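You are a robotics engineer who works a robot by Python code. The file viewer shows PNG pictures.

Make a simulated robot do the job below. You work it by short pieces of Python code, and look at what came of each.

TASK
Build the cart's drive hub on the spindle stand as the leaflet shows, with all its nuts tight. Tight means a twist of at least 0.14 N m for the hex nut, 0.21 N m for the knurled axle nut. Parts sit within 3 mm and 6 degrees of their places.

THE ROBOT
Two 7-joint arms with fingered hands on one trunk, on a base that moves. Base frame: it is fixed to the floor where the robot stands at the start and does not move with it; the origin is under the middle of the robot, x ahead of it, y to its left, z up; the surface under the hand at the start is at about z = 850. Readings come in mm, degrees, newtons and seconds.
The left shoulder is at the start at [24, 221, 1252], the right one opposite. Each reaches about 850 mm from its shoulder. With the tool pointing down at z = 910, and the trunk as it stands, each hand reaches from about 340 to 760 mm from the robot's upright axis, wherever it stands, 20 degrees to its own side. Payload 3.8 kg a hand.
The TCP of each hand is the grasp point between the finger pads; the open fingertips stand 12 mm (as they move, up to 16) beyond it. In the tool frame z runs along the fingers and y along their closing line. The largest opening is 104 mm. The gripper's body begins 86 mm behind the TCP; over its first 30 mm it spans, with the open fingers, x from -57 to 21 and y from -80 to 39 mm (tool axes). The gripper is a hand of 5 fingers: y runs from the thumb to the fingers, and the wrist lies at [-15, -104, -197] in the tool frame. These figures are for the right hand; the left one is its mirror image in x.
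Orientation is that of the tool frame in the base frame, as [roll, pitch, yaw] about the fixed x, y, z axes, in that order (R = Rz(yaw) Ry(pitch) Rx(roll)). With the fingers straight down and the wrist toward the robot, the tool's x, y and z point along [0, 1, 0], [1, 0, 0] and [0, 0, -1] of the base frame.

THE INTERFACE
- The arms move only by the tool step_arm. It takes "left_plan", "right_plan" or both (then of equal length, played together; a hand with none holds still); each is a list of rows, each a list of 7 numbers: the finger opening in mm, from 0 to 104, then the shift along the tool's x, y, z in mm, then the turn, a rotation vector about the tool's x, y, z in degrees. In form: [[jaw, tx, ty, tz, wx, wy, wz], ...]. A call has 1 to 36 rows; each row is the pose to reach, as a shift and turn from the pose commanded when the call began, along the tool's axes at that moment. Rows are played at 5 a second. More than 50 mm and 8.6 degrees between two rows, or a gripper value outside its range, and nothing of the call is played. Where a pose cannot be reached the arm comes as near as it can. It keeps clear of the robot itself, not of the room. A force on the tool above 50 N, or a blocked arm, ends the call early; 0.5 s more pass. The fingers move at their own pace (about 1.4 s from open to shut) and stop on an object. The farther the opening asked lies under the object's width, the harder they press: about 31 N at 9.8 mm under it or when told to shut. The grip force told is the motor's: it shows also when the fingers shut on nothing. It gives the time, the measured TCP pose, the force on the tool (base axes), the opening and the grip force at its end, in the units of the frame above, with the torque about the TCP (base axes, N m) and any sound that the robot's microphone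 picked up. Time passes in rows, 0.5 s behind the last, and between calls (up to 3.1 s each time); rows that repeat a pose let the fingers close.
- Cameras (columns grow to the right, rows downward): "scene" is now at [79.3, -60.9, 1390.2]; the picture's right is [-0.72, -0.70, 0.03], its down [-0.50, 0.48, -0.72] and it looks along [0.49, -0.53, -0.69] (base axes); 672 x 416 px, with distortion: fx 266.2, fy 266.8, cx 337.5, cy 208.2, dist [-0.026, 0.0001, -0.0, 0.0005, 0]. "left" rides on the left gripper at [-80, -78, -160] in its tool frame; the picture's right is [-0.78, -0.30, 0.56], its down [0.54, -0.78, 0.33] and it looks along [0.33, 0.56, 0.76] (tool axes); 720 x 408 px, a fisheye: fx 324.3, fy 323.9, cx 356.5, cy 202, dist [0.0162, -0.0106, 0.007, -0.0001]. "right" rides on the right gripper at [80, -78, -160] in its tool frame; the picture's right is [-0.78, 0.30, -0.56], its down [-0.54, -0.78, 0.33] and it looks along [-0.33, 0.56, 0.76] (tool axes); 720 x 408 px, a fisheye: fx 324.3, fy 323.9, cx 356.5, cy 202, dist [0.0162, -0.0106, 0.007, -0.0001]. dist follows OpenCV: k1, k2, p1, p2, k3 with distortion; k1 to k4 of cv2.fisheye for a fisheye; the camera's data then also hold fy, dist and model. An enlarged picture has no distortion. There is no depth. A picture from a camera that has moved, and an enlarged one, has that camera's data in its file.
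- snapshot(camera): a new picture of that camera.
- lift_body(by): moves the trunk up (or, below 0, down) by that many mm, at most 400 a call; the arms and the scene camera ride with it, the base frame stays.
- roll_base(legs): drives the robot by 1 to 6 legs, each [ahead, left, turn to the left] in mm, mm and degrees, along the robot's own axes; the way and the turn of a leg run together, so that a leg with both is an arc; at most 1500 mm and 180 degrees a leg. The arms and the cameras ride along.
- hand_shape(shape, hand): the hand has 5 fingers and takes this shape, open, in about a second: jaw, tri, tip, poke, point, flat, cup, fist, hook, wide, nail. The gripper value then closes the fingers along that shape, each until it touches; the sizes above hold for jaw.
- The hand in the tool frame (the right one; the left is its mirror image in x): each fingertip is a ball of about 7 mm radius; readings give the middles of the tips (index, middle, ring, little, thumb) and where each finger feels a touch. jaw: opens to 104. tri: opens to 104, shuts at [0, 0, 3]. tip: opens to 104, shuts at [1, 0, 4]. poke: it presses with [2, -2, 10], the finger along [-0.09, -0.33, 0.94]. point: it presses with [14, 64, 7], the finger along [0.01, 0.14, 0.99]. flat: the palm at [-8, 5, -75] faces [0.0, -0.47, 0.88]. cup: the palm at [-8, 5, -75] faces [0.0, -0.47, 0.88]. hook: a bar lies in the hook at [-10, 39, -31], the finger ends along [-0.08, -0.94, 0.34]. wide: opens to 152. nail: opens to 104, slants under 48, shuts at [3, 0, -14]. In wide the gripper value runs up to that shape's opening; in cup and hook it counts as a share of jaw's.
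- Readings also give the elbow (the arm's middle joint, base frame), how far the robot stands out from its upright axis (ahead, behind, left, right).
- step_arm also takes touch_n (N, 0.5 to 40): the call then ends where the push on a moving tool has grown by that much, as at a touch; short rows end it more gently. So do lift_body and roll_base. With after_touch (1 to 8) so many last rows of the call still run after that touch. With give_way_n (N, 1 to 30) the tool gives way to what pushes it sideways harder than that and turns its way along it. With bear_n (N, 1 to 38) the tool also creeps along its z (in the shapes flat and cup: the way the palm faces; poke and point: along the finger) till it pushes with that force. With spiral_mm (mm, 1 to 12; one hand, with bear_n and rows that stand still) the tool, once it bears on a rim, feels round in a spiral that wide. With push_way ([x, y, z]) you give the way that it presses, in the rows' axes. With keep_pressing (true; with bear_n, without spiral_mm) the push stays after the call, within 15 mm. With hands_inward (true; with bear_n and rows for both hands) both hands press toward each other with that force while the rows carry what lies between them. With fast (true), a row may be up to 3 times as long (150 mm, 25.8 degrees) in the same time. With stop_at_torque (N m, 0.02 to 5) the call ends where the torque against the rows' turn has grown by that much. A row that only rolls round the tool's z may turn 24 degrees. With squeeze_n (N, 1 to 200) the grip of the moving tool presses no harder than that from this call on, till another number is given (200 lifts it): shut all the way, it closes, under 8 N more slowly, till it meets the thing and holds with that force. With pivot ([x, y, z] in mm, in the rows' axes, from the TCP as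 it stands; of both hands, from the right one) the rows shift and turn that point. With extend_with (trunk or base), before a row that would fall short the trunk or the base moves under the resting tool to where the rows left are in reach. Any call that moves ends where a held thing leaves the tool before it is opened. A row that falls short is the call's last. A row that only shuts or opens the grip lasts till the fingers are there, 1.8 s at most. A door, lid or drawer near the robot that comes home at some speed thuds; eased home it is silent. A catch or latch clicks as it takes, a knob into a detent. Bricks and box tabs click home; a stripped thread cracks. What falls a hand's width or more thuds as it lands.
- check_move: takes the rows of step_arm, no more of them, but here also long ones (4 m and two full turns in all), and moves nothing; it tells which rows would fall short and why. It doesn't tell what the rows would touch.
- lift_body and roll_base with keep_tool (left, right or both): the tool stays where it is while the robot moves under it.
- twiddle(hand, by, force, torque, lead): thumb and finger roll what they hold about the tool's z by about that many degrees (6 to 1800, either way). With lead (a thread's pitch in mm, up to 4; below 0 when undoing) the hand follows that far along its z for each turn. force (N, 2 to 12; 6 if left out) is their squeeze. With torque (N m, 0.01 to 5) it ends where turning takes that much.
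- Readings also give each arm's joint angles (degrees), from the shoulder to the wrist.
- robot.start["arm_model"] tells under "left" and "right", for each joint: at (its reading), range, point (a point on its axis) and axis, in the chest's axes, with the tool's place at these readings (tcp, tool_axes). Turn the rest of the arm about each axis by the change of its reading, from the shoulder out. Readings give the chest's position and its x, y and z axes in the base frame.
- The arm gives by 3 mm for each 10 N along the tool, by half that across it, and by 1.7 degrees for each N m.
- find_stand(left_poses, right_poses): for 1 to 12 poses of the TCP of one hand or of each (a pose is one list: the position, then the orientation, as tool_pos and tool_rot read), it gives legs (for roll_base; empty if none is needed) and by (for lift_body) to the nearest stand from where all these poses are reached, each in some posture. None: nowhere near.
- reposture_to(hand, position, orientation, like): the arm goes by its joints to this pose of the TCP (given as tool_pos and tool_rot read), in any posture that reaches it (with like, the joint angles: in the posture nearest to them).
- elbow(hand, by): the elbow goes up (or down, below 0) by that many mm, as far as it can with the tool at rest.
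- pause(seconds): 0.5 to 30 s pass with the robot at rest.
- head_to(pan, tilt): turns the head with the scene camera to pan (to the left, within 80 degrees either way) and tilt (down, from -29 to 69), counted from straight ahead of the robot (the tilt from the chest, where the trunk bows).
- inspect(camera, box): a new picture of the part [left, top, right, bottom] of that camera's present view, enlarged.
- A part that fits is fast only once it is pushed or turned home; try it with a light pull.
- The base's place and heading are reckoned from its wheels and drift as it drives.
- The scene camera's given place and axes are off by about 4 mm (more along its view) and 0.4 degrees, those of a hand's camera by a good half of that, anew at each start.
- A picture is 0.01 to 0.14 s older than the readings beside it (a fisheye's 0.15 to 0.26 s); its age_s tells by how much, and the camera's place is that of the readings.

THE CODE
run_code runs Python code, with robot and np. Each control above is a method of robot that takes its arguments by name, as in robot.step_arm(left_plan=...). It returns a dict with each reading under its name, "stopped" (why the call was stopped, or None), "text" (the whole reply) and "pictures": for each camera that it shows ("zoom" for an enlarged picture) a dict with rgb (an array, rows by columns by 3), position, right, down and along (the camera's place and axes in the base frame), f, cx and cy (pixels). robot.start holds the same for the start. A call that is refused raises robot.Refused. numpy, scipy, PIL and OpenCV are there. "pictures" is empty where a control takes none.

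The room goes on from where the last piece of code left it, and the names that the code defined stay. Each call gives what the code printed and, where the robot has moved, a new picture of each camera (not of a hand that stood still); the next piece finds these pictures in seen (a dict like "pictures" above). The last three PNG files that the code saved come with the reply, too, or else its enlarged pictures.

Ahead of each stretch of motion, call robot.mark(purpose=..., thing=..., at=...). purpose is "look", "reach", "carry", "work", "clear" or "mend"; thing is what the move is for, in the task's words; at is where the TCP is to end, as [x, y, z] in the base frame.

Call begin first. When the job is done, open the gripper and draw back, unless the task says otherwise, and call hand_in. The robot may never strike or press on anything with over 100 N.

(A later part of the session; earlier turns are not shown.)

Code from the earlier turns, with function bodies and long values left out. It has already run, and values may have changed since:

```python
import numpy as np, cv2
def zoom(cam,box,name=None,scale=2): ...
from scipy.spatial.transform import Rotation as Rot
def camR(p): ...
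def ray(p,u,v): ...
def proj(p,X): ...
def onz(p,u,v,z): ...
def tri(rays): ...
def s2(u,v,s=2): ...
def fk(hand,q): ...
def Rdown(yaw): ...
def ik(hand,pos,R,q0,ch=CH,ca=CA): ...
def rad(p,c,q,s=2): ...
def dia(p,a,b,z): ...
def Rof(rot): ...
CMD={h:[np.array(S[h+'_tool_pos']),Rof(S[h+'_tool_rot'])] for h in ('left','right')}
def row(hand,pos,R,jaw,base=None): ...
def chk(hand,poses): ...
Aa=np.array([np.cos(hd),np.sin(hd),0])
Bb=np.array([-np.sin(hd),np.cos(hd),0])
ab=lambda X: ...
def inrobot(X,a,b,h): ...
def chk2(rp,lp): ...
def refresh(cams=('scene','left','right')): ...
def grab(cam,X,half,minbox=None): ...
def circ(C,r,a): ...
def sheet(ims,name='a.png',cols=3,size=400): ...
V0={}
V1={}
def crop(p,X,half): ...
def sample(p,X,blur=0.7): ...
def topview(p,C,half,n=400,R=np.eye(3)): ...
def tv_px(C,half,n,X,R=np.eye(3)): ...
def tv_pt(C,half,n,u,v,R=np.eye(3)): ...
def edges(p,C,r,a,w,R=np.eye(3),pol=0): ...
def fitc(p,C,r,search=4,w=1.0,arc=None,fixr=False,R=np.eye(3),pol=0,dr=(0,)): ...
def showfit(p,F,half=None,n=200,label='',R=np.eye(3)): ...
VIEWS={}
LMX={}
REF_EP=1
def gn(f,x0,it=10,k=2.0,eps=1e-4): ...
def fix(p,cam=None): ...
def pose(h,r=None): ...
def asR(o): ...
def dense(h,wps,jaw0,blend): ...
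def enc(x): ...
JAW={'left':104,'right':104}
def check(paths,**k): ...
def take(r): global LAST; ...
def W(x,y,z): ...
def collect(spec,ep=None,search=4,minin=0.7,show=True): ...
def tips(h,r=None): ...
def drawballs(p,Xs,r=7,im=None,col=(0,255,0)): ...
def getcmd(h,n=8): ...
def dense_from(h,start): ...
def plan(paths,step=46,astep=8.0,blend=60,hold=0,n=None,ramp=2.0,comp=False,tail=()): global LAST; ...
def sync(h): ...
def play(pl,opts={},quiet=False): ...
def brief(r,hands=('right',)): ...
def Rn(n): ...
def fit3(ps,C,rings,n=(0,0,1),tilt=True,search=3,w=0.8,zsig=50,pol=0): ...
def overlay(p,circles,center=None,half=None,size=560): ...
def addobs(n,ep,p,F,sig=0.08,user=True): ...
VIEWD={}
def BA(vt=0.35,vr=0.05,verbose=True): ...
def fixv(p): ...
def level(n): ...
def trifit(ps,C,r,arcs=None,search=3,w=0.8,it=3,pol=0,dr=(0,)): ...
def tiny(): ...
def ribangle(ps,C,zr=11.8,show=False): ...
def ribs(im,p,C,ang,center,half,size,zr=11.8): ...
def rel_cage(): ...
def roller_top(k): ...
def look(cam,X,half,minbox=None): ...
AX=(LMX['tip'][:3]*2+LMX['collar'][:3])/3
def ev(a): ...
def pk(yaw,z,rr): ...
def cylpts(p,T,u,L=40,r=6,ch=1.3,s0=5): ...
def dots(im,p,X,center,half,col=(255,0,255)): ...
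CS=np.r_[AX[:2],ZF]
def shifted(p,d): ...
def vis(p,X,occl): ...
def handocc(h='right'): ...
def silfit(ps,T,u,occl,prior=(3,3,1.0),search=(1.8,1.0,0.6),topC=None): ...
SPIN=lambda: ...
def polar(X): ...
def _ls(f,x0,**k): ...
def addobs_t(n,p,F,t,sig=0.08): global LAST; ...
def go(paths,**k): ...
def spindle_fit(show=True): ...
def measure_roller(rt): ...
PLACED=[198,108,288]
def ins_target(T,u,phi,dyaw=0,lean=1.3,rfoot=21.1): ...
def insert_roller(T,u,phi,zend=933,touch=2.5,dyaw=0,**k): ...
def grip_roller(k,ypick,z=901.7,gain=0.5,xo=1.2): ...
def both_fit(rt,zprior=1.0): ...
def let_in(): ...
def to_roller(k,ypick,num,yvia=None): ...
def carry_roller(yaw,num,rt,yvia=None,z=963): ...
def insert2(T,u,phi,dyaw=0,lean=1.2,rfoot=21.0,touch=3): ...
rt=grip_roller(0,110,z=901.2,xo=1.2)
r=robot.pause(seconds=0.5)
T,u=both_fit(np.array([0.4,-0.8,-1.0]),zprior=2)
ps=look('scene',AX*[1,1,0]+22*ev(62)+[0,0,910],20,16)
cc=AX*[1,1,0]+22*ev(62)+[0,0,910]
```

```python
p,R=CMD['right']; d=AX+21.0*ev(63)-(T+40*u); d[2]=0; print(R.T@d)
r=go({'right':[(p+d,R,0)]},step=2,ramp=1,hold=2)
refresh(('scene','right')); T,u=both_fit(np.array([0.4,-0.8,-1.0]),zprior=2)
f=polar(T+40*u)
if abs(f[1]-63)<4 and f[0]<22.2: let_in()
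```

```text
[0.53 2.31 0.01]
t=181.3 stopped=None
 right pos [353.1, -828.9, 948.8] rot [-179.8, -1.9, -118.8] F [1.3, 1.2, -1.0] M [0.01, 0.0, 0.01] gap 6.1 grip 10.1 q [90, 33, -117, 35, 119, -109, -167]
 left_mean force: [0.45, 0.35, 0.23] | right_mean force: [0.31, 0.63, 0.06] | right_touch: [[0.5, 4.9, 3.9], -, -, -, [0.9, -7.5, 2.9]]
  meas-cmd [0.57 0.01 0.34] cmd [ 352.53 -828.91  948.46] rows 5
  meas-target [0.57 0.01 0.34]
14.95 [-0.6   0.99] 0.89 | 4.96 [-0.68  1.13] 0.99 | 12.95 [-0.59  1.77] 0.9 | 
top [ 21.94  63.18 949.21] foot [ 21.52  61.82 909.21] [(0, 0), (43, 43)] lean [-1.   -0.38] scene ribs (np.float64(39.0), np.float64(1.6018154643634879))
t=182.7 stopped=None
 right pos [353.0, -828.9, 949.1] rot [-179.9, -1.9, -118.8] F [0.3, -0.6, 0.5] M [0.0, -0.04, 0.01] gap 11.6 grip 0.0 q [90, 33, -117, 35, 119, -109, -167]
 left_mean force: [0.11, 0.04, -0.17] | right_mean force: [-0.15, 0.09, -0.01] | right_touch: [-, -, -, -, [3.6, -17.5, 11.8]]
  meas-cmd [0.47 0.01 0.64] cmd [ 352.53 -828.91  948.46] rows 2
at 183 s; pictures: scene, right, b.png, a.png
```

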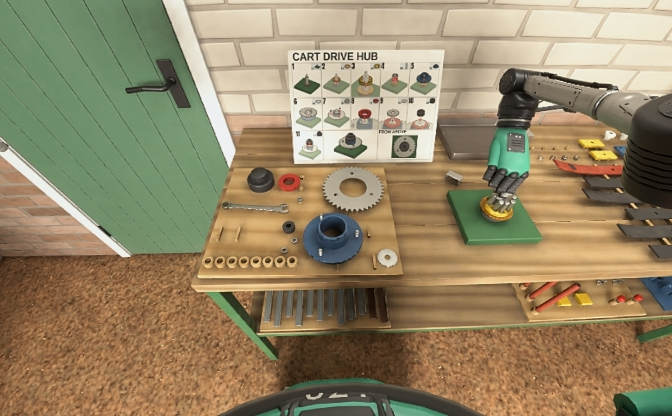

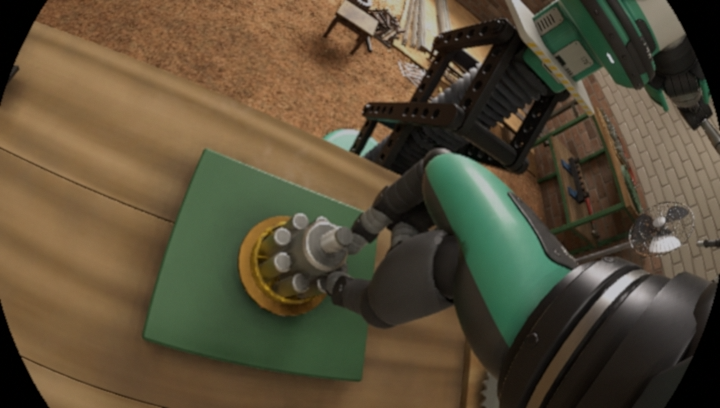

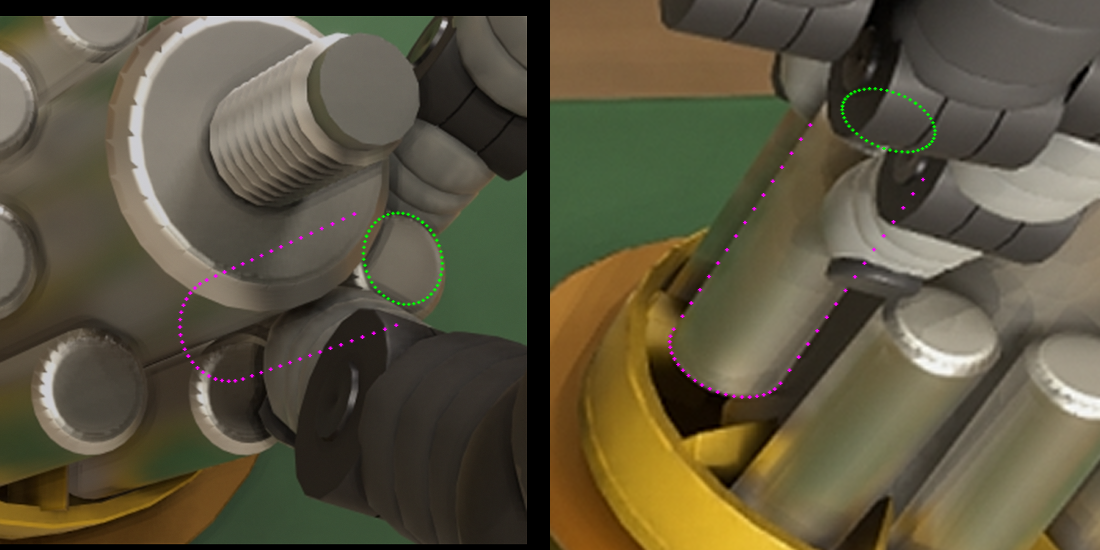

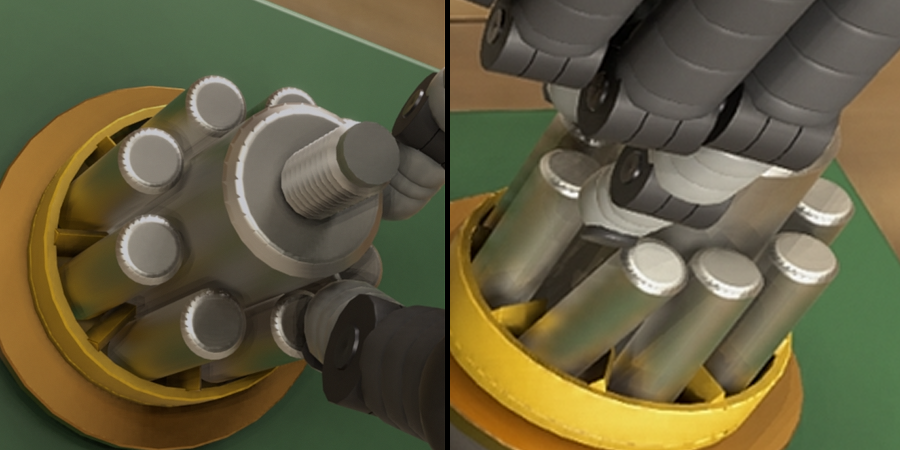

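```python
PLACED.append(63)
s,ix=BA(verbose=False); HB=LMX['hub'][:3].copy(); print(HB)
ph=look('scene',HB-[0,0,20],75); 
def fixold(p,ep,key):
    q=fix(p); v=[v for v in VIEWD if v[0]==q['cam'] and v[1]==ep and np.linalg.norm(VIEWS[v][0]-q['nom']['position'])<1][0]; d=VIEWD[v]
    q['position']=q['position']+d[:3]; R=Rot.from_rotvec(np.radians(d[3:])).as_matrix()@camR(q)
    if ep!=REF_EP:
        e=s.x[ix['ep',ep]]; Re=Rot.from_rotvec(np.radians(e[3:])).as_matrix(); piv=np.array([0,-330,0.]); q['position']=Re@(q['position']-piv)+piv+e[:3]; R=Re@R
    q['right'],q['down'],q['along']=R.T; return q
pl1=fixold(V1['left','hubtop'],1,0); pr0=fixold(V0['right','hubtop'],0,0); ps0=fixold(V0['scene','hubtop'],0,0); pr1=fixold(V1['right','hubtop'],1,0)
STUD=[]
for az in (12,132,252):
    X=HB+54.8*ev(az)+[0,0,-21]
    try:
        C,r_,e,q=trifit([ph,pl1,pr0],X,2.9,search=4,w=0.5,dr=(-.3,0,.3)); STUD.append(C); d=C-HB; print('stud',C,r_,e,q,np.hypot(*d[:2]).round(2),np.degrees(np.arctan2(d[1],d[0])).round(1))
    except Exception as ex: print(ex)
H0=HB*[1,1,0]
sheet([overlay(x,[(HB,27.8),(HB,31.5),(H0+[0,0,908],35.75),(H0+[0,0,879],68)],HB-[0,0,25],75,600) for x in (ph,pl1,pr0)],cols=3,size=600)
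```

```text
cost 42.7 obs 117 rms mm 0.065 worst [('collar', ('scene', 1), 0.24, 0.21), ('collar', ('left', 1), 0.18, -0.22), ('collar', ('scene', 0), 0.17, 0.04)]
[ 396.39 -447.37  917.97]
stud [ 449.01 -435.27  899.99] [np.float64(2.95), np.float64(3.0), np.float64(3.0)] [0.1, 0.1, 0.1] [np.float64(0.96), np.float64(0.84), np.float64(1.0)] 54.0 12.9
stud [ 359.5  -407.9   900.27] [np.float64(2.95), np.float64(3.03), np.float64(2.96)] [0.1, 0.0, 0.1] [np.float64(0.98), np.float64(0.97), np.float64(1.0)] 54.02 133.1
stud [ 380.58 -499.    900.06] [np.float64(2.94), np.float64(2.96), np.float64(3.0)] [0.2, 0.0, 0.2] [np.float64(0.97), np.float64(1.0), np.float64(1.0)] 54.0 -107.0
at 183 s; pictures: a.png
```

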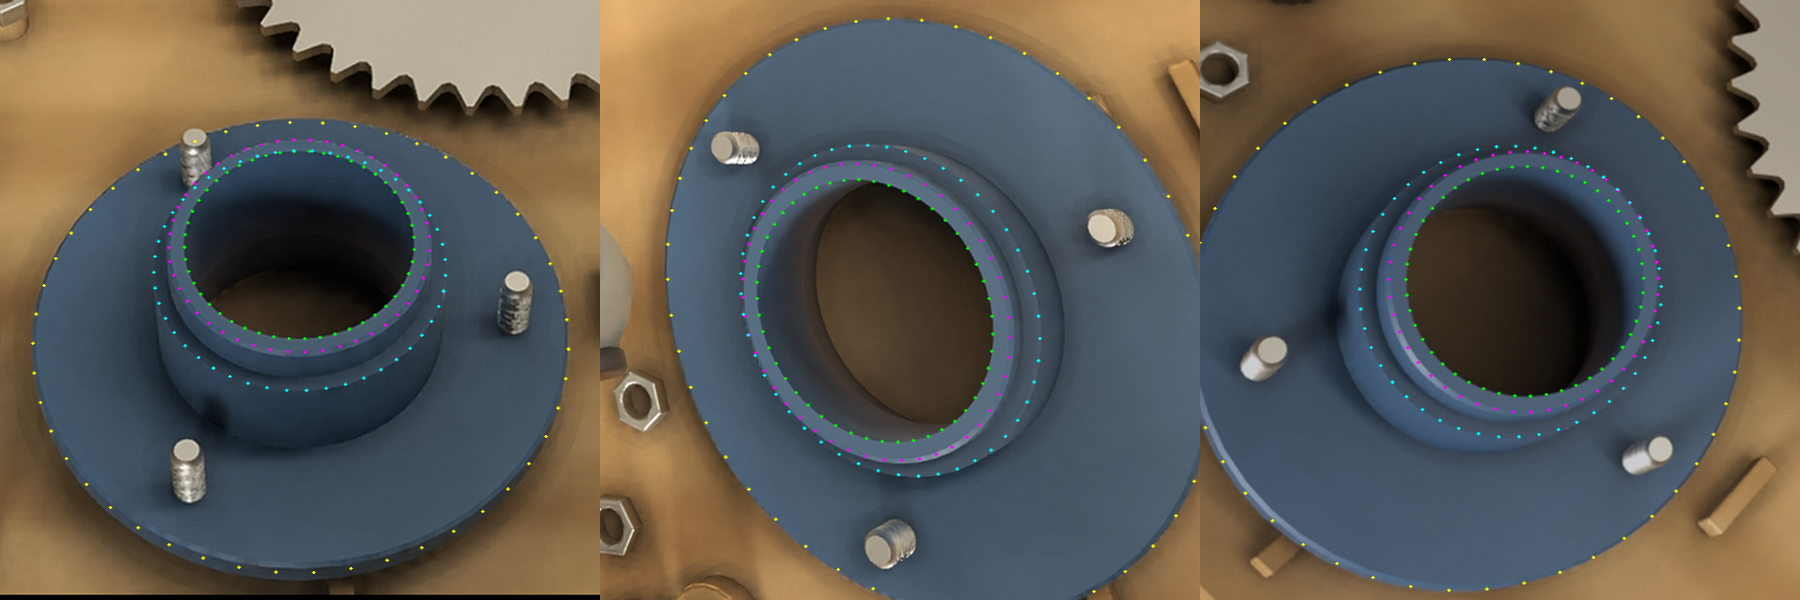

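```python
Rg=Rdown(72); G=HB+2.5*Rg[:,0]
robot.mark(purpose='reach',thing='blue hub',at=[G[0],G[1],904])
p,R=CMD['right']; out=np.r_[(p-AX)[:2],0]; out/=np.linalg.norm(out)
r=go({'right':[(np.r_[(p+out)[:2],968],241,15),(np.r_[(p+14*out)[:2],1015],236,24),([400,-640,1015],150,70),([G[0],G[1],1000],76,100),([G[0],G[1],960],72,104)]},blend=[8,25,100,25],ramp=2.5)
take(robot.hand_shape(shape='jaw',hand='right')); JAW['right']=104
refresh(('scene','right'))
cc=CS+[0,0,28]; ps=look('scene',cc,40,30)
ims=collect({'right':['hub','knurl']})
sheet([overlay(ps,[(AX*[1,1,0]+[0,0,937.5]+21.4*ev(18+45*k),4.6) for k in range(8)],cc,42,600)],cols=1,size=600)
```

```text
t=188.3 stopped=None
 right pos [397.0, -444.2, 961.8] rot [-180.0, -0.1, 72.2] F [1.1, -0.2, 0.1] M [-0.01, 0.0, -0.01] gap 92.7 grip 0.0 q [101, 25, -116, 116, 49, -73, 106]
  meas-cmd [-0.16  0.79  1.8 ] cmd [ 397.16 -444.99  960.  ] rows 25
  meas-target [-0.16  0.79  1.8 ]
right hub d [ 0.96 -0.31] dr -0.15 inl 0.96 
right knurl d [ 0.83 -1.35] dr 0.04 inl 1.00
at 190 s; pictures: scene, right, a.png
```

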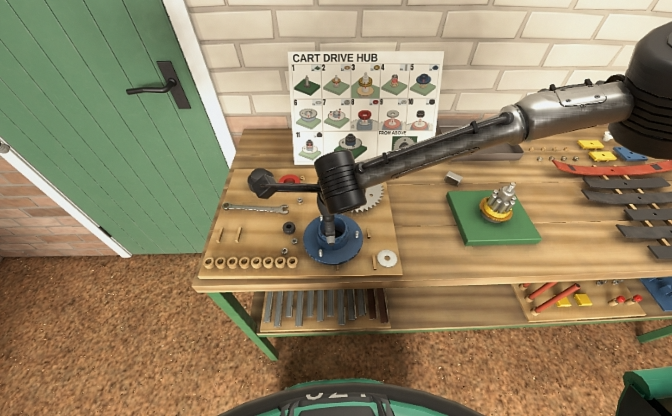

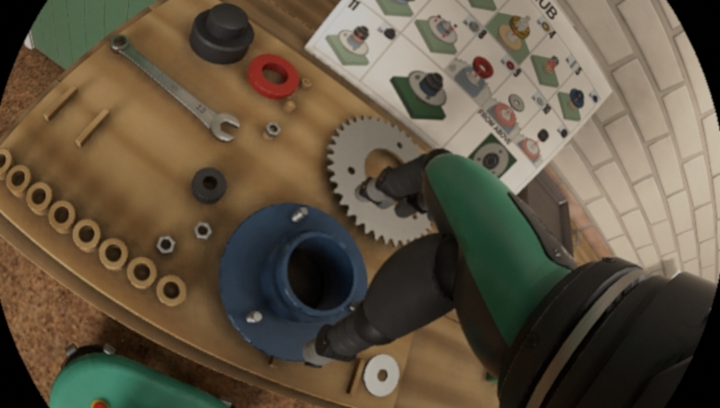

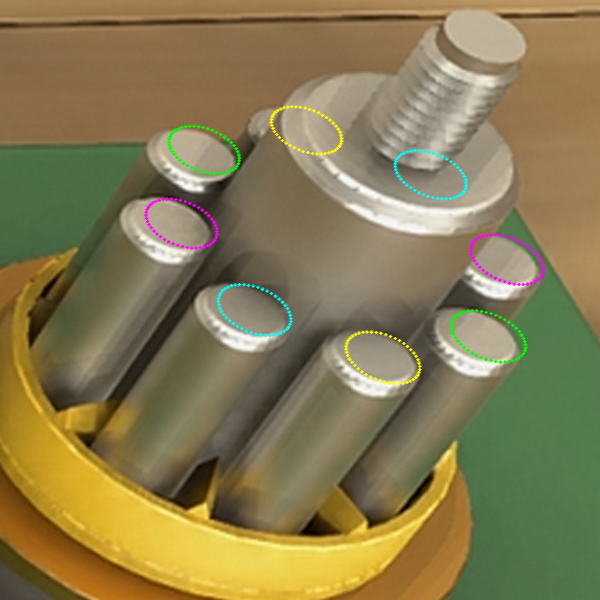

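```python
ims=collect({'scene':['tip','washer','red']}); 
G=HB+2.5*Rg[:,0]+[0.4,-0.2,0]
r=go({'right':[([G[0],G[1],930],72,88),([G[0],G[1],904],72,85)]},step=16,blend=8,tail=(54,54,54),opts=dict(squeeze_n=200))
print(r['right_fingertips']); refresh(('right',))
p,R=CMD['right']; pr=look('right',HB,40)
C,n,q=fit3([pr],HB,[(27.8,0,None)],search=2,zsig=0.3); print(C-HB,n,q,'tool',R.T@(C-p))
sheet([overlay(pr,[(C,27.8,n)],HB,45,450)],cols=1,size=450)
```

```text
scene tip d [0.09 0.06] dr -0.01 inl 0.86 
scene washer d [0.   0.04] dr 0.02 inl 1.00 
scene red d [-0.12 -0.01] dr 0.06 inl 0.63 REJECT
t=196.8 stopped=None
 right pos [397.3, -446.7, 905.7] rot [180.0, -0.1, 72.2] F [-0.4, 0.0, 0.1] M [0.01, 0.0, 0.04] gap 58.7 grip 16.3 q [97, 22, -120, 112, 43, -70, 111]
 left_mean force: [0.08, -0.2, 0.03] | right_mean force: [-0.91, 0.65, -0.12] | right_touch: [[5.2, 35.2, 4.3], [-10.2, 35.0, 4.2], [-24.9, 27.6, 0.0], -, [-1.1, -34.8, 2.4]]
  meas-cmd [-0.26 -1.51  1.7 ] cmd [ 397.56 -445.19  904.  ] rows 9
  meas-target [-0.26 -1.51  1.7 ]
[[6.9, 38.9, 4.7], [-12.6, 39.0, 4.3], [-27.9, 32.7, 0.1], [-43.8, 34.9, -12.9], [-0.3, -39.4, 3.2]]
[ 1.16 -0.12 -0.56] [ 0. -0.  1.] [(0.99, 82)] tool [ -2.19   0.7  -13.41]
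at 197 s; pictures: scene, right, a.png
```

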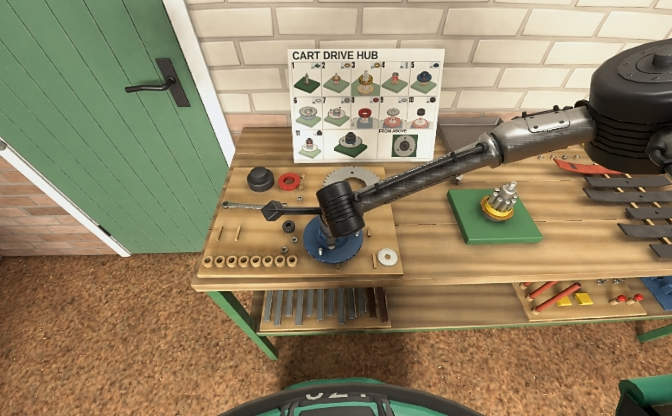

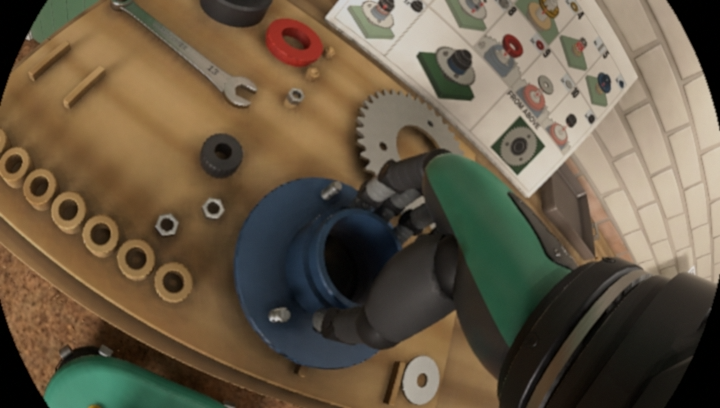

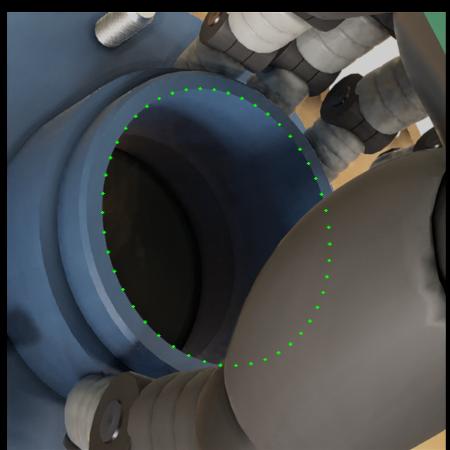

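```python
HT=R.T@(C-p); Rs=Rdown(43); A=AX-Rs@HT
robot.mark(purpose='carry',thing='blue hub over the rollers',at=[A[0],A[1],937])
r=play({'right_plan':[[40,0,0,0,0,0,0],[40,0,0,-3,0,0,0],[40,0,0,-10,0,0,0],[40,0,0,-22,0,0,0],[40,0,0,-32,0,0,0],[40,0,0,-36,0,0,0],[40,0,0,-36,0,0,0],[40,0,0,-36,0,0,0],[40,0,0,-36,0,0,0]]})
def hub_in_hand():
    refresh(('scene','right')); p,R=CMD['right']; c=p+R@HT; pr=look('right',c+[0,0,-10],62)
    C,n,q=fit3([pr],c,[(27.8,0,None)],search=2,zsig=1); print('hub top in tool',R.T@(C-p),'normal in tool',R.T@n,q)
    return pr,C,n
pr,C,n=hub_in_hand()
sheet([overlay(pr,[(C,27.8,n),(C-10*n,35.75,n),(C-38*n,68,n)],C-[0,0,15],70,500)],cols=1,size=500)
```

```text
t=199.3 stopped=None
 right pos [397.1, -445.7, 940.8] rot [180.0, -0.2, 72.2] F [-0.3, -1.2, -11.7] M [0.04, -0.01, 0.01] gap 55.9 grip 31.3 q [100, 24, -117, 115, 47, -72, 108]
 left_mean force: [-0.12, 0.01, -0.02] | right_mean force: [0.1, -0.31, -11.05] | right_touch: [[6.8, 33.8, 4.2], [-10.9, 34.5, 5.0], [-24.8, 27.2, 0.5], -, [-0.7, -36.5, 3.5]]
  meas-cmd [-0.46 -0.51  0.8 ] cmd [ 397.56 -445.19  940.  ] rows 9
hub top in tool [ -2.29   0.16 -12.03] normal in tool [ 0.01 -0.01 -1.  ] [(0.96, 82)]
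at 199 s; pictures: scene, right, a.png
```

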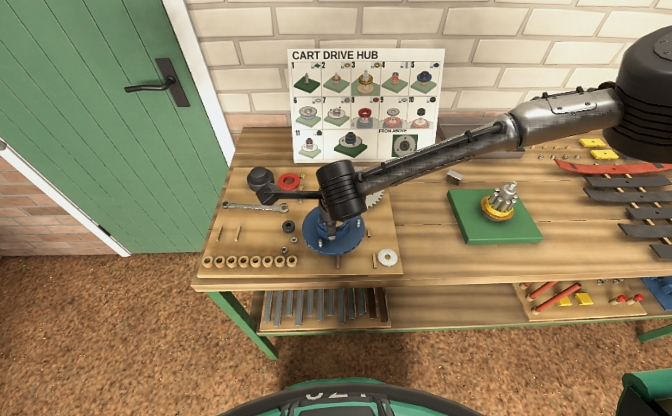

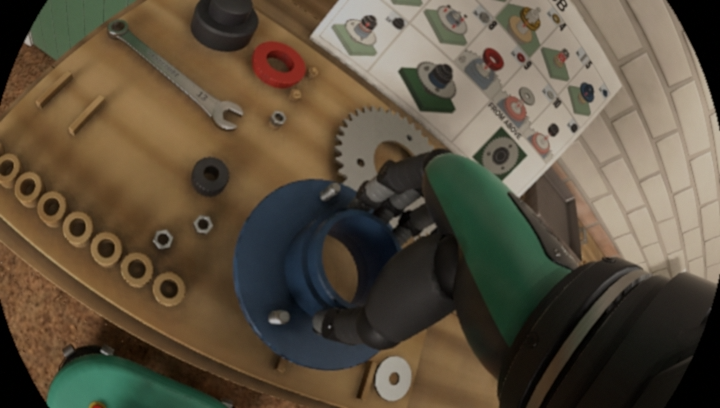

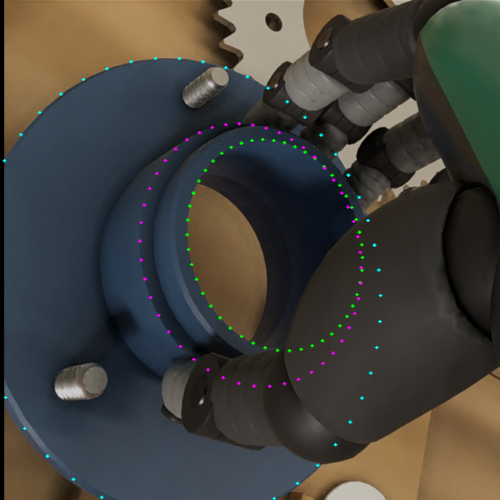

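```python
p,R=CMD['right']; HT=R.T@(C-p); A=AX-Rs@HT
r=go({'right':[([p[0],p[1],1045],72,40),([A[0],A[1],1048],43,40),([A[0],A[1],988],43,40)]},step=30,blend=[50,14],ramp=3,hold=3)
pr,C,n=hub_in_hand()
tp=LMX['tip'][:3]; pt=look('right',tp,12,30); v=pt['position']-tp; az=np.degrees(np.arctan2(v[1],v[0]))
Ft=fitc(pt,tp,4.96,search=3,arc=(az+90,az+270),fixr=True,w=0.6); print('tip',Ft['C']-tp,Ft['inl']); print('hub top - tip',C-Ft['C'],'n',n)
ps=look('scene',C-[0,0,40],80)
C2,n2,q=fit3([shifted(pr,tp-Ft['C']),ps],C+tp-Ft['C'],[(27.8,0,None),(68,-38,None)],search=2); print('both',C2-tp,n2,q)
sheet([overlay(pr,[(C,27.8,n),(Ft['C'],4.96),(C-38*n,68,n)],C-[0,0,15],60,550),overlay(ps,[(C2,27.8,n2),(C2-38*n2,68,n2),(C2-56.5*n2,35.75,n2),(CS+[0,0,9.75],29.62)],C-[0,0,45],80,550)],cols=2,size=550)
```

```text
t=205.0 stopped=None
 right pos [344.7, -847.8, 988.2] rot [-179.9, 0.0, 43.0] F [0.9, -0.3, -10.4] M [0.02, -0.02, -0.02] gap 55.8 grip 30.9 q [111, 80, -122, 111, 51, -63, 76]
 left_mean force: [0.19, -0.04, -0.25] | right_mean force: [0.08, 0.24, -11.15] | right_touch: [[5.4, 33.5, 4.1], [-9.6, 35.2, 3.5], [-24.3, 27.5, 0.1], -, [-1.1, -35.9, 2.6]]
  meas-cmd [-0.5  -0.02  0.2 ] cmd [ 345.2  -847.78  988.  ] rows 25
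  meas-target [-0.5  -0.02  0.2 ]
hub top in tool [ -2.43  -0.07 -11.85] normal in tool [ 0.01 -0.01 -1.  ] [(0.94, 82)]
tip [-0.14 -0.72  0.  ] 1.0
hub top - tip [-0.72  0.16 22.85] n [0.   0.01 1.  ]
both [-1.09 -0.23 22.54] [0.   0.02 1.  ] [(0.46, 80), (0.52, 73), (0.66, 77), (0.56, 82)]
at 205 s; pictures: scene, right, a.png
```

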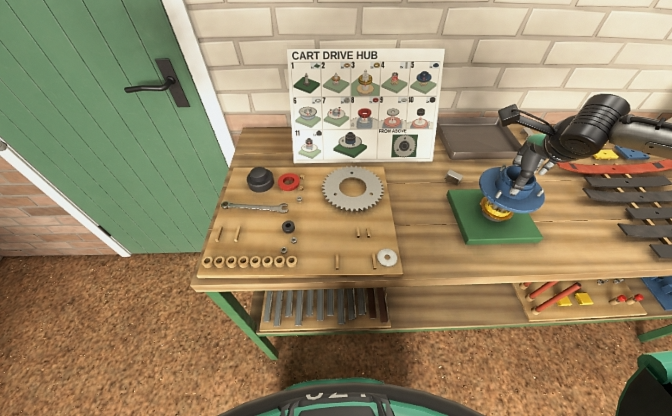

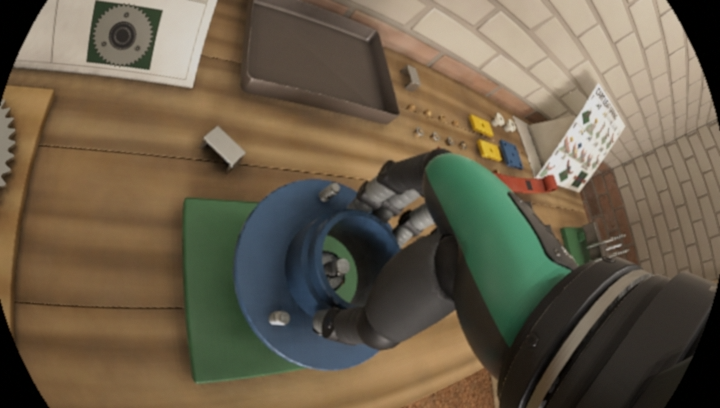

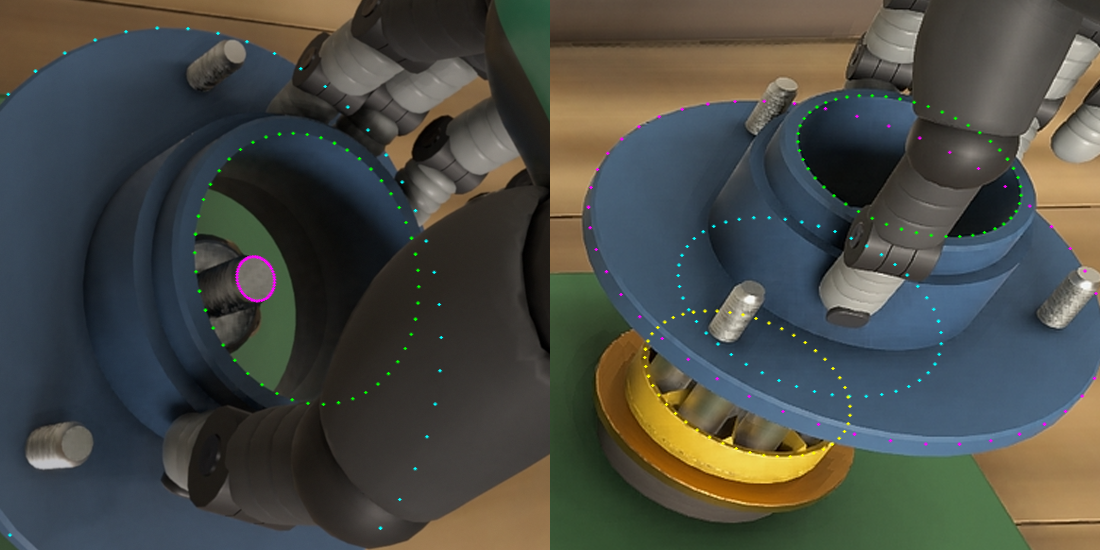

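```python
p,R=CMD['right']; nn=np.array([0,0.014,1]); Rl=level(nn); Rt=Rl@R; tg=p+R@HT-Rt@HT+[1.1,0,0]
r=go({'right':[(tg+[0,0,-3],Rt,40),(np.r_[tg[:2],935],Rt,40)]},step=4,blend=1,ramp=2,opts=dict(touch_n=6))
r=robot.pause(seconds=0.5); take(r); brief(r)
refresh(('scene','right')); p,R=CMD['right']; c=p+R@HT
sheet([overlay(look(k,c-[0,0,25],70),[],c-[0,0,25],70,500) for k in ('right','scene')],cols=2,size=500)
```

```text
t=209.1 stopped=stopped in row 16 (right hand): the force on the tool changed by as much as was asked; the commanded pose now lies on the row's line, as far along as the tool got
 right pos [347.1, -847.5, 939.0] rot [-179.5, -0.5, 42.9] F [0.4, -0.3, -8.3] M [0.0, -0.05, 0.0] gap 53.8 grip 30.4 q [104, 77, -123, 108, 47, -56, 82]
 right_touch: [[4.5, 34.7, 3.5], [-10.5, 34.8, 4.4], [-25.1, 28.0, 0.2], -, [0.1, -34.4, 2.6]]
  meas-cmd [1.06 0.13 1.84] cmd [ 346.04 -847.63  937.16] rows 16
  meas-target [0.8  0.12 4.  ]
t=209.6 stopped=None
 right pos [347.0, -847.5, 939.0] rot [-179.5, -0.5, 42.9] F [0.9, -0.1, -8.6] M [-0.03, -0.06, 0.0] gap 53.7 grip 31.0 q [104, 77, -123, 108, 47, -56, 82]
 left_mean force: [-0.2, 0.23, 0.16] | right_mean force: [0.54, 0.1, -9.07] | right_touch: [[4.8, 35.3, 3.9], [-10.0, 35.5, 3.5], [-24.5, 28.3, 0.3], -, [-1.3, -35.5, 2.9]]
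at 210 s; pictures: scene, right, a.png
```

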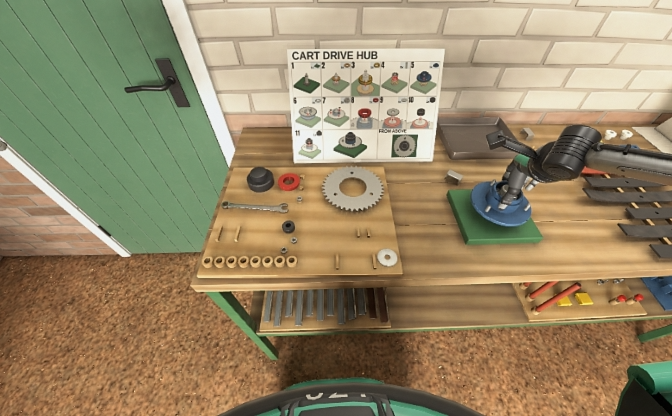

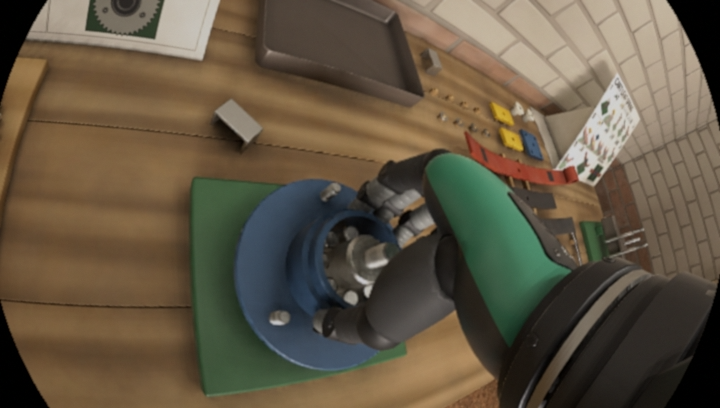

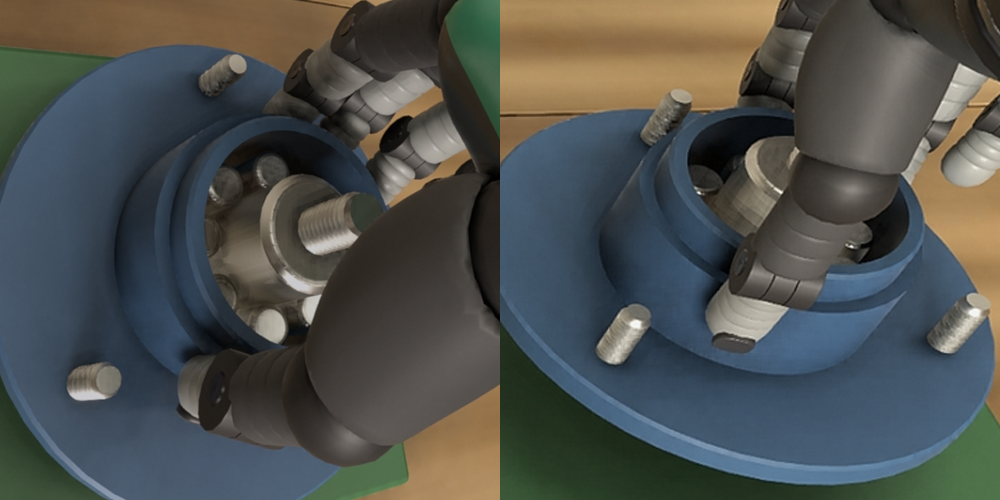

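```python
def studs(ps,Ctop,az0,dz=-17.9,search=3,which=(0,1,2)):
    out=[]
    for k in which:
        X=Ctop+54*ev(az0+120*k)+[0,0,dz]; F=fitc(ps,X,2.97,search=search,w=0.5,fixr=True)
        if F: d=F['C']-AX; out.append(F['C']); print('stud',k,F['C'],'r %.2f az %.2f inl %.2f'%(np.hypot(*d[:2]),np.degrees(np.arctan2(d[1],d[0]))-120*k,F['inl']))
    return out
Ct=np.r_[AX[:2],949.8]; ps=look('scene',Ct-[0,0,18],62); studs(ps,Ct,-16)
C,n,q=fit3([ps],Ct,[(27.8,0,None),(68,-38,None)],search=2); print(C-AX*[1,1,0],n,q)
r=play({'right_plan':[[40,0,0,1.2,0,0,0],[40,0,0,2.4,0,0,0],[40,0,0,2.4,0,0,0],[40,0,0,2.4,0,0,0]]})
p,R=CMD['right']; robot.mark(purpose='clear',thing='blue hub',at=[p[0],p[1],1010])
r=play({'right_plan':[[84,0,0,0,0,0,0]]})
tiny()
```

```text
stud 0 [ 396.26 -863.67  931.9 ] r 54.51 az -15.11 inl 0.93
stud 1 [ 330.98 -797.3   931.9 ] r 53.67 az -16.37 inl 0.79
stud 2 [ 305.85 -887.27  931.9 ] r 53.46 az -374.98 inl 0.88
[  1.68  -1.68 948.66] [-0.    0.01  1.  ] [(0.67, 90), (0.46, 92)]
t=210.4 stopped=None
 right pos [347.2, -847.3, 938.6] rot [-179.6, -0.5, 42.9] F [-0.9, -0.5, -2.6] M [-0.05, -0.04, -0.09] gap 53.6 grip 31.0 q [104, 76, -123, 107, 46, -56, 82]
 left_mean force: [0.17, -0.39, -0.12] | right_mean force: [-0.95, -0.42, -2.77] | right_touch: [[5.0, 34.6, 3.3], [-11.4, 35.2, 4.4], [-25.2, 28.8, -0.5], -, [-0.9, -34.7, 2.7]]
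  meas-cmd [1.15 0.29 3.84] cmd [ 346.05 -847.59  934.76] rows 4
t=213.8 stopped=None
 right pos [346.4, -847.9, 939.5] rot [-179.6, -0.4, 42.9] F [-0.6, 0.3, -0.6] M [0.01, -0.02, 0.01] gap 82.8 grip 0.0 q [104, 76, -123, 107, 46, -56, 82]
 left_mean force: [0.19, 0.06, 0.13] | right_mean force: [0.22, 0.06, -1.27]
  meas-cmd [ 0.35 -0.31  4.74] cmd [ 346.05 -847.59  934.76] rows 1
at 214 s; pictures: scene, right, a.png
```

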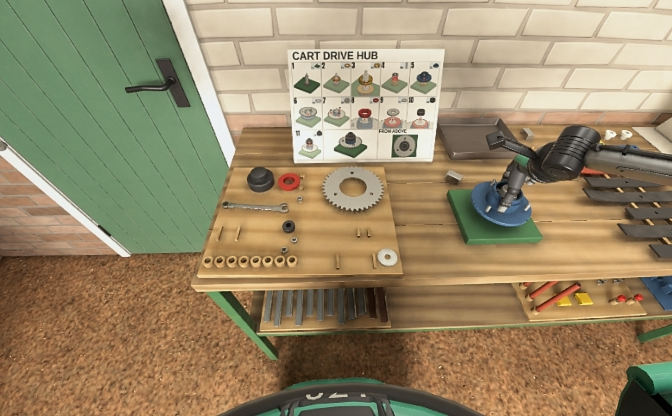

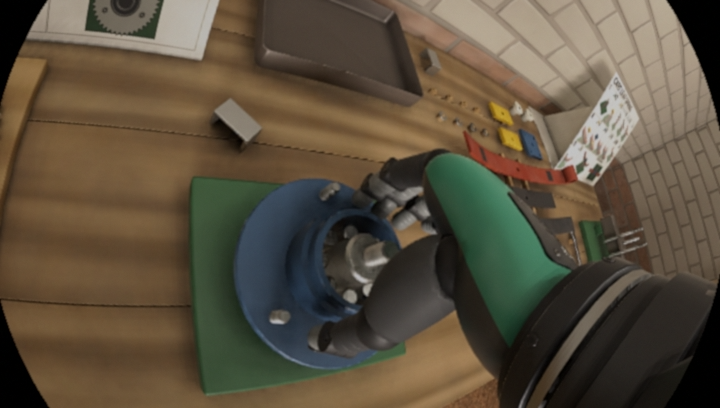

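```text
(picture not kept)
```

```python
p,R=CMD['right']
r=go({'right':[([p[0],p[1],1000],45,86),([p[0]-10,p[1]-30,1050],65,88)]},blend=25,ramp=2,hold=2)
refresh()
Ct=np.r_[AX[:2],949.8]; ps=look('scene',Ct-[0,0,18],62); pr=look('right',Ct-[0,0,18],62); tp=LMX['tip'][:3]
pt=look('right',tp,12,30); v=pt['position']-tp; az=np.degrees(np.arctan2(v[1],v[0])); Ft=fitc(pt,tp,4.96,search=3,arc=(az+90,az+270),fixr=True,w=0.6); print('tip',Ft['C']-tp,Ft['inl'])
prs=shifted(pr,tp-Ft['C'])
for k in range(3):
    C,r_,e,q=trifit([ps,prs],Ct+54*ev(-15.5+120*k)+[0,0,-18],2.97,search=3,w=0.5); d=C-AX; print(C,e,q,np.hypot(*d[:2]).round(2),(np.degrees(np.arctan2(d[1],d[0]))-120*k)%360-360)
SP=LMX['sprk'][:3].copy(); psp=look('scene',SP,90)
a=np.radians(np.arange(0,360,0.25)); 
for rr in (76,78,80,82,83.5):
    I=np.nan_to_num(sample(psp,circ(SP,rr,a)[None]))[0]; g=I[:,2]-I[:,0]; m=(a<np.radians(80))|(a>np.radians(240)); g=(g-g[m].mean())*m
    sp=[(abs(np.sum(g*np.exp(1j*N*a))),N,np.degrees(np.angle(np.sum(g*np.exp(1j*N*a))))/N) for N in range(30,50)]; print(rr,max(sp))
for z in (4,5,6):
    F=fitc(psp,SP-[0,0,z],36.58,search=0,w=0.8,fixr=True,arc=(-70,20)); print(z,F['C']-SP,F['inl'])
im=topview(psp,SP,100,800)
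for q in tv_px(SP,100,800,np.concatenate([circ(SP,r_,a[::6]) for r_ in (77,83)])): cv2.circle(im,(int(q[0]),int(q[1])),0,(255,0,0),-1)
sheet([im],cols=1,size=800)
```

```text
t=215.6 stopped=None
 right pos [336.9, -878.2, 1051.6] rot [180.0, 0.0, 65.1] F [0.0, 0.0, -0.4] M [0.01, 0.0, 0.01] gap 86.6 grip 0.0 q [113, 88, -112, 107, 70, -56, 34]
 left_mean force: [0.23, -0.04, 0.26] | right_mean force: [-0.01, 0.25, -0.15]
  meas-cmd [ 0.85 -0.61  1.6 ] cmd [ 336.05 -877.59 1050.  ] rows 8
  meas-target [ 0.85 -0.61  1.6 ]
tip [-0.22 -0.56  0.  ] 0.93
[ 396.28 -864.3   931.54] [0.0, 0.0] [np.float64(0.9), np.float64(1.0)] 54.7 -15.740821222156171
[ 330.49 -797.79  931.71] [0.0, 0.0] [np.float64(0.91), np.float64(1.0)] 53.32 -15.725812755455479
[ 305.79 -888.11  931.63] [0.0, 0.0] [np.float64(0.8), np.float64(1.0)] 54.09 -14.39856636764955
76 (np.float64(4282.992380203116), 39, np.float64(0.9689298362335049))
78 (np.float64(7978.489316896012), 39, np.float64(0.9630738256520326))
80 (np.float64(8266.02636773051), 39, np.float64(0.9731710793407532))
82 (np.float64(6455.286577578295), 39, np.float64(0.979794617244678))
83.5 (np.float64(1796.6426544838205), 39, np.float64(0.8974834356574228))
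4 [-0.05  0.07 -4.  ] 0.94
5 [ 0.83 -0.38 -5.  ] 0.87
6 [ 0.48 -0.97 -6.  ] 0.51
at 216 s; pictures: scene, right, a.png
```

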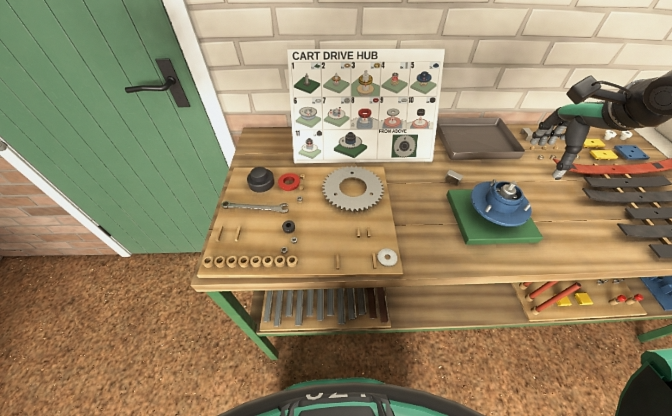

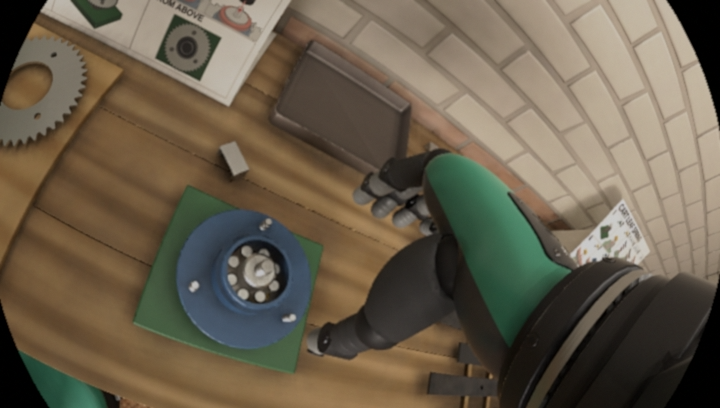

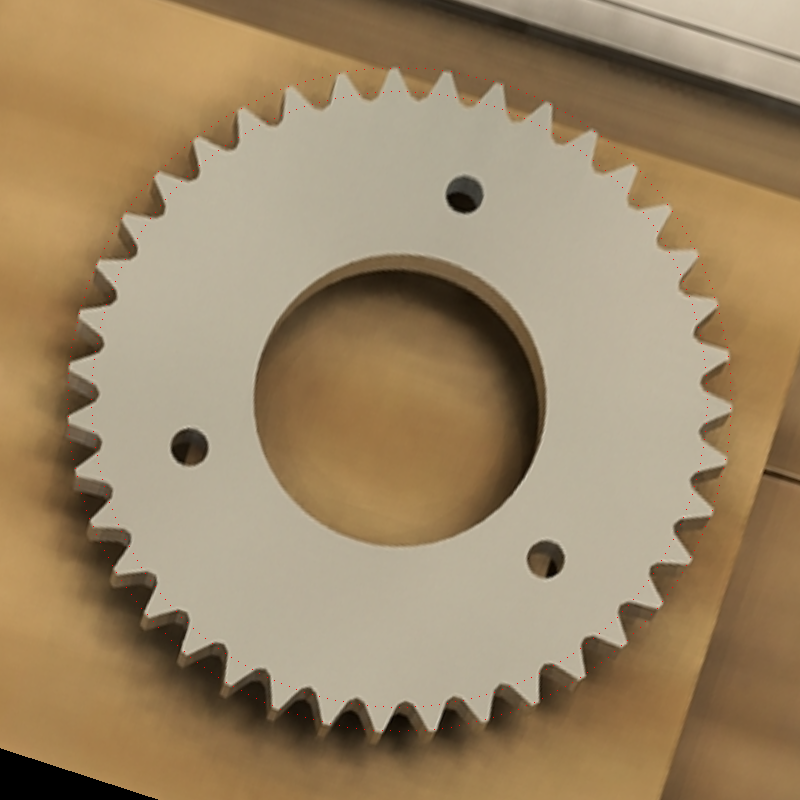

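```python
sync('left')
def Ry(d): return Rot.from_rotvec([0,np.radians(d),0]).as_matrix()
def Rz(d): return Rot.from_rotvec([0,0,np.radians(d)]).as_matrix()
TILT=25
def sp_pose(h,C,az,rb=73.5):
    sg=1 if h=='right' else -1; a=az-sg*92.3; yaw=a+180 if h=='right' else a
    R=Rdown(yaw)@Ry(sg*TILT); return np.array(C)+rb*ev(a)-R@[0.3*sg,0,3.3],R
def virt(a,b,hd):
    # map a world pose seen from the new stand into the present stand's surroundings
    o=a*Aa+b*Bb; Rr=Rz(-15.1-hd); o0=np.array([-19.2,-326.1,0])
    return lambda p,R:(o0+Rr@(np.array(p)-o),Rr@asR(R))
def vcheck(f,paths):
    n=max(len(v) for v in paths.values()); pl={}
    for h,v in paths.items():
        v=v+[v[-1]]*(n-len(v)); pl[h+'_plan']=[row(h,*f(p,R),50) for p,R in v]
    return ' / '.join(l[:150] for l in robot.check_move(**pl)['text'].split('\n') if 'fingertips' not in l)
HC=np.array([344.2,-850.1,0])
for a,b in [(100,-540),(120,-560),(105,-575)]:
    f=virt(a,b,-18.2)
    pa={h:[sp_pose(h,SP*[1,1,0]+[0,0,z],-17.5,rb) for z,rb in ((1000,90),(871,85),(871,70),(1000,70))]+[sp_pose(h,HC+[0,0,z],-15.3,rb) for z,rb in ((1000,70),(912,70),(912,85),(1010,95))] for h in ('left','right')}
    print(a,b,vcheck(f,pa))
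    rp=[(HC+[0,-250,1050],80)]
    print('  L',vcheck(f,{'right':rp,'left':[([535,-408,1000],72),([535,-408,875],72),([403,-335,1000],72),([403,-335,870],72),([403,-335,1010],72)]+[(HC+54*ev(z)+[0,0,h],y) for z,y in ((-15,50),(105,50),(225,50)) for h in (1010,920,1010)]+[([635,-316,1000],72),([635,-316,890],72),([635,-316,1020],72),(HC+[0,0,1020],45),(HC+[0,0,955],45)]}))
tiny()
```

```text
100 -540 every row is in reach
  L every row is in reach
120 -560 every row is in reach
  L every row is in reach
105 -575 every row is in reach
  L every row is in reach
at 216 s; pictures: scene, a.png
```

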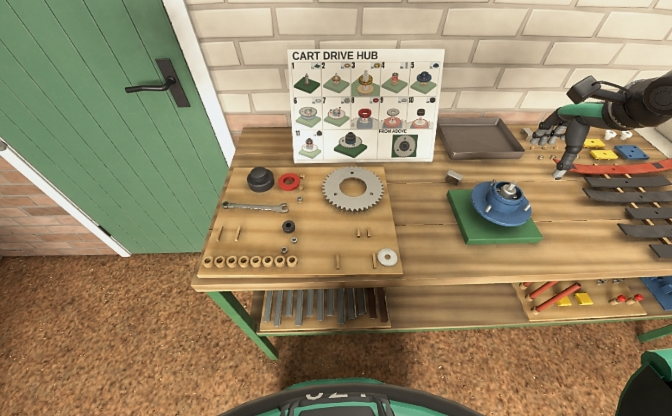

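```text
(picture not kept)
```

```python
NUT0={'nutA':np.array([536.5,-407.,873.]),'nutB':np.array([422.5,-363.,868.]),'nutC':np.array([403.,-334.5,868.])}; CAP0=np.array([635.5,-316.,900.])
E1={k:[look('scene',v,14,16),look('left',v,14,16)] for k,v in NUT0.items()}; E1['cap']=[look('scene',CAP0-[0,0,15],42),look('left',CAP0-[0,0,15],42,30)]
ims=collect({'scene':['tip','washer','red','knurl','sprk','sh1','sh2','sh3'],'left':['red','knurl','sprk','sh1','sh2']})
robot.mark(purpose='reach',thing='sprocket',at=[SP[0],SP[1],875])
r=robot.roll_base(legs=[[14.5,-254.7,-3.1]]); take(r); brief(r,('left','right')); print(r['robot x, y, heading'])
take(robot.hand_shape(shape='tip',hand='right')); take(robot.hand_shape(shape='tip',hand='left')); JAW.update(left=104,right=104)
for h in ('left','right'): sync(h); print(h,CMD[h][0],Rot.from_matrix(CMD[h][1]).as_euler('xyz',degrees=True))
tiny()
```

```text
scene tip d [-0.06 -0.04] dr -0.01 inl 0.82 
scene washer d [-0.02 -0.08] dr 0.00 inl 0.97 
scene red d [0.1  0.03] dr -0.01 inl 0.83 
scene knurl d [ 0.01 -0.06] dr 0.03 inl 0.95 
scene sprk d [-0.14  0.01] dr 0.03 inl 0.92 
scene sh1 d [ 0.   -0.02] dr 0.05 inl 0.89 
scene sh2 d [-0.11  0.04] dr 0.04 inl 0.91 
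scene sh3 d [-0.06 -0.06] dr 0.01 inl 0.86 
left red d [0.4  1.18] dr 0.03 inl 0.91 
left knurl d [0.33 1.33] dr -0.06 inl 0.70 
left sprk none
left sh1 none
left sh2 d [0.25 1.1 ] dr -0.08 inl 0.69 REJECT
t=217.8 stopped=None
 left pos [442.0, -211.6, 1150.8] rot [179.8, -0.1, 66.8] F [-0.1, -0.4, -0.1] M [0.0, 0.05, -0.01] gap 103.9 grip 0.0 q [75, 110, -61, 110, 102, -62, -4]
 right pos [248.6, -1139.6, 1051.7] rot [-180.0, 0.2, 61.8] F [0.1, 0.2, 0.7] M [-0.02, 0.02, 0.0] gap 86.6 grip 0.0 q [113, 88, -112, 107, 70, -56, 35]
[-77.5, -569.7, -17.8]
left [ 441.81 -213.94 1152.51] [-179.87   -0.16   66.87]
right [  247.33 -1141.14  1050.3 ] [179.97   0.    61.89]
at 222 s; pictures: scene, right, left, a.png
```

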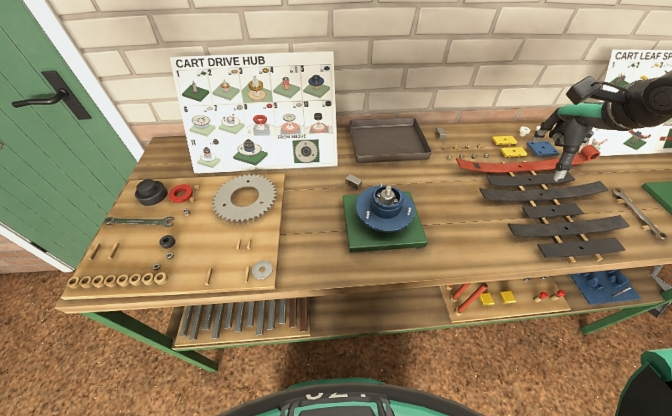

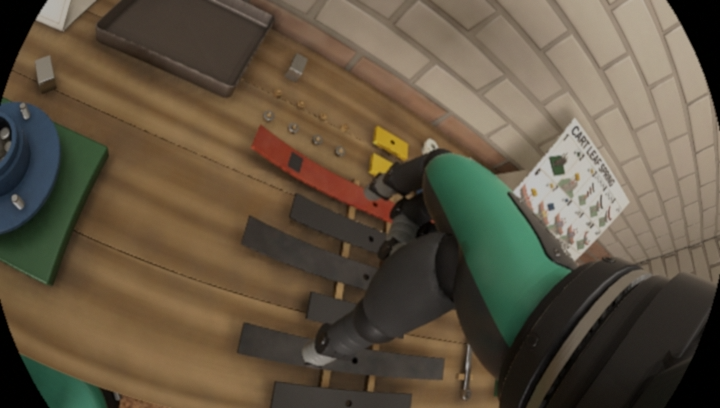

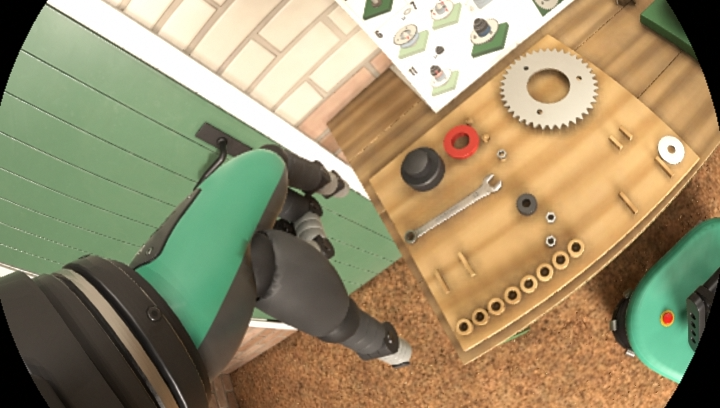

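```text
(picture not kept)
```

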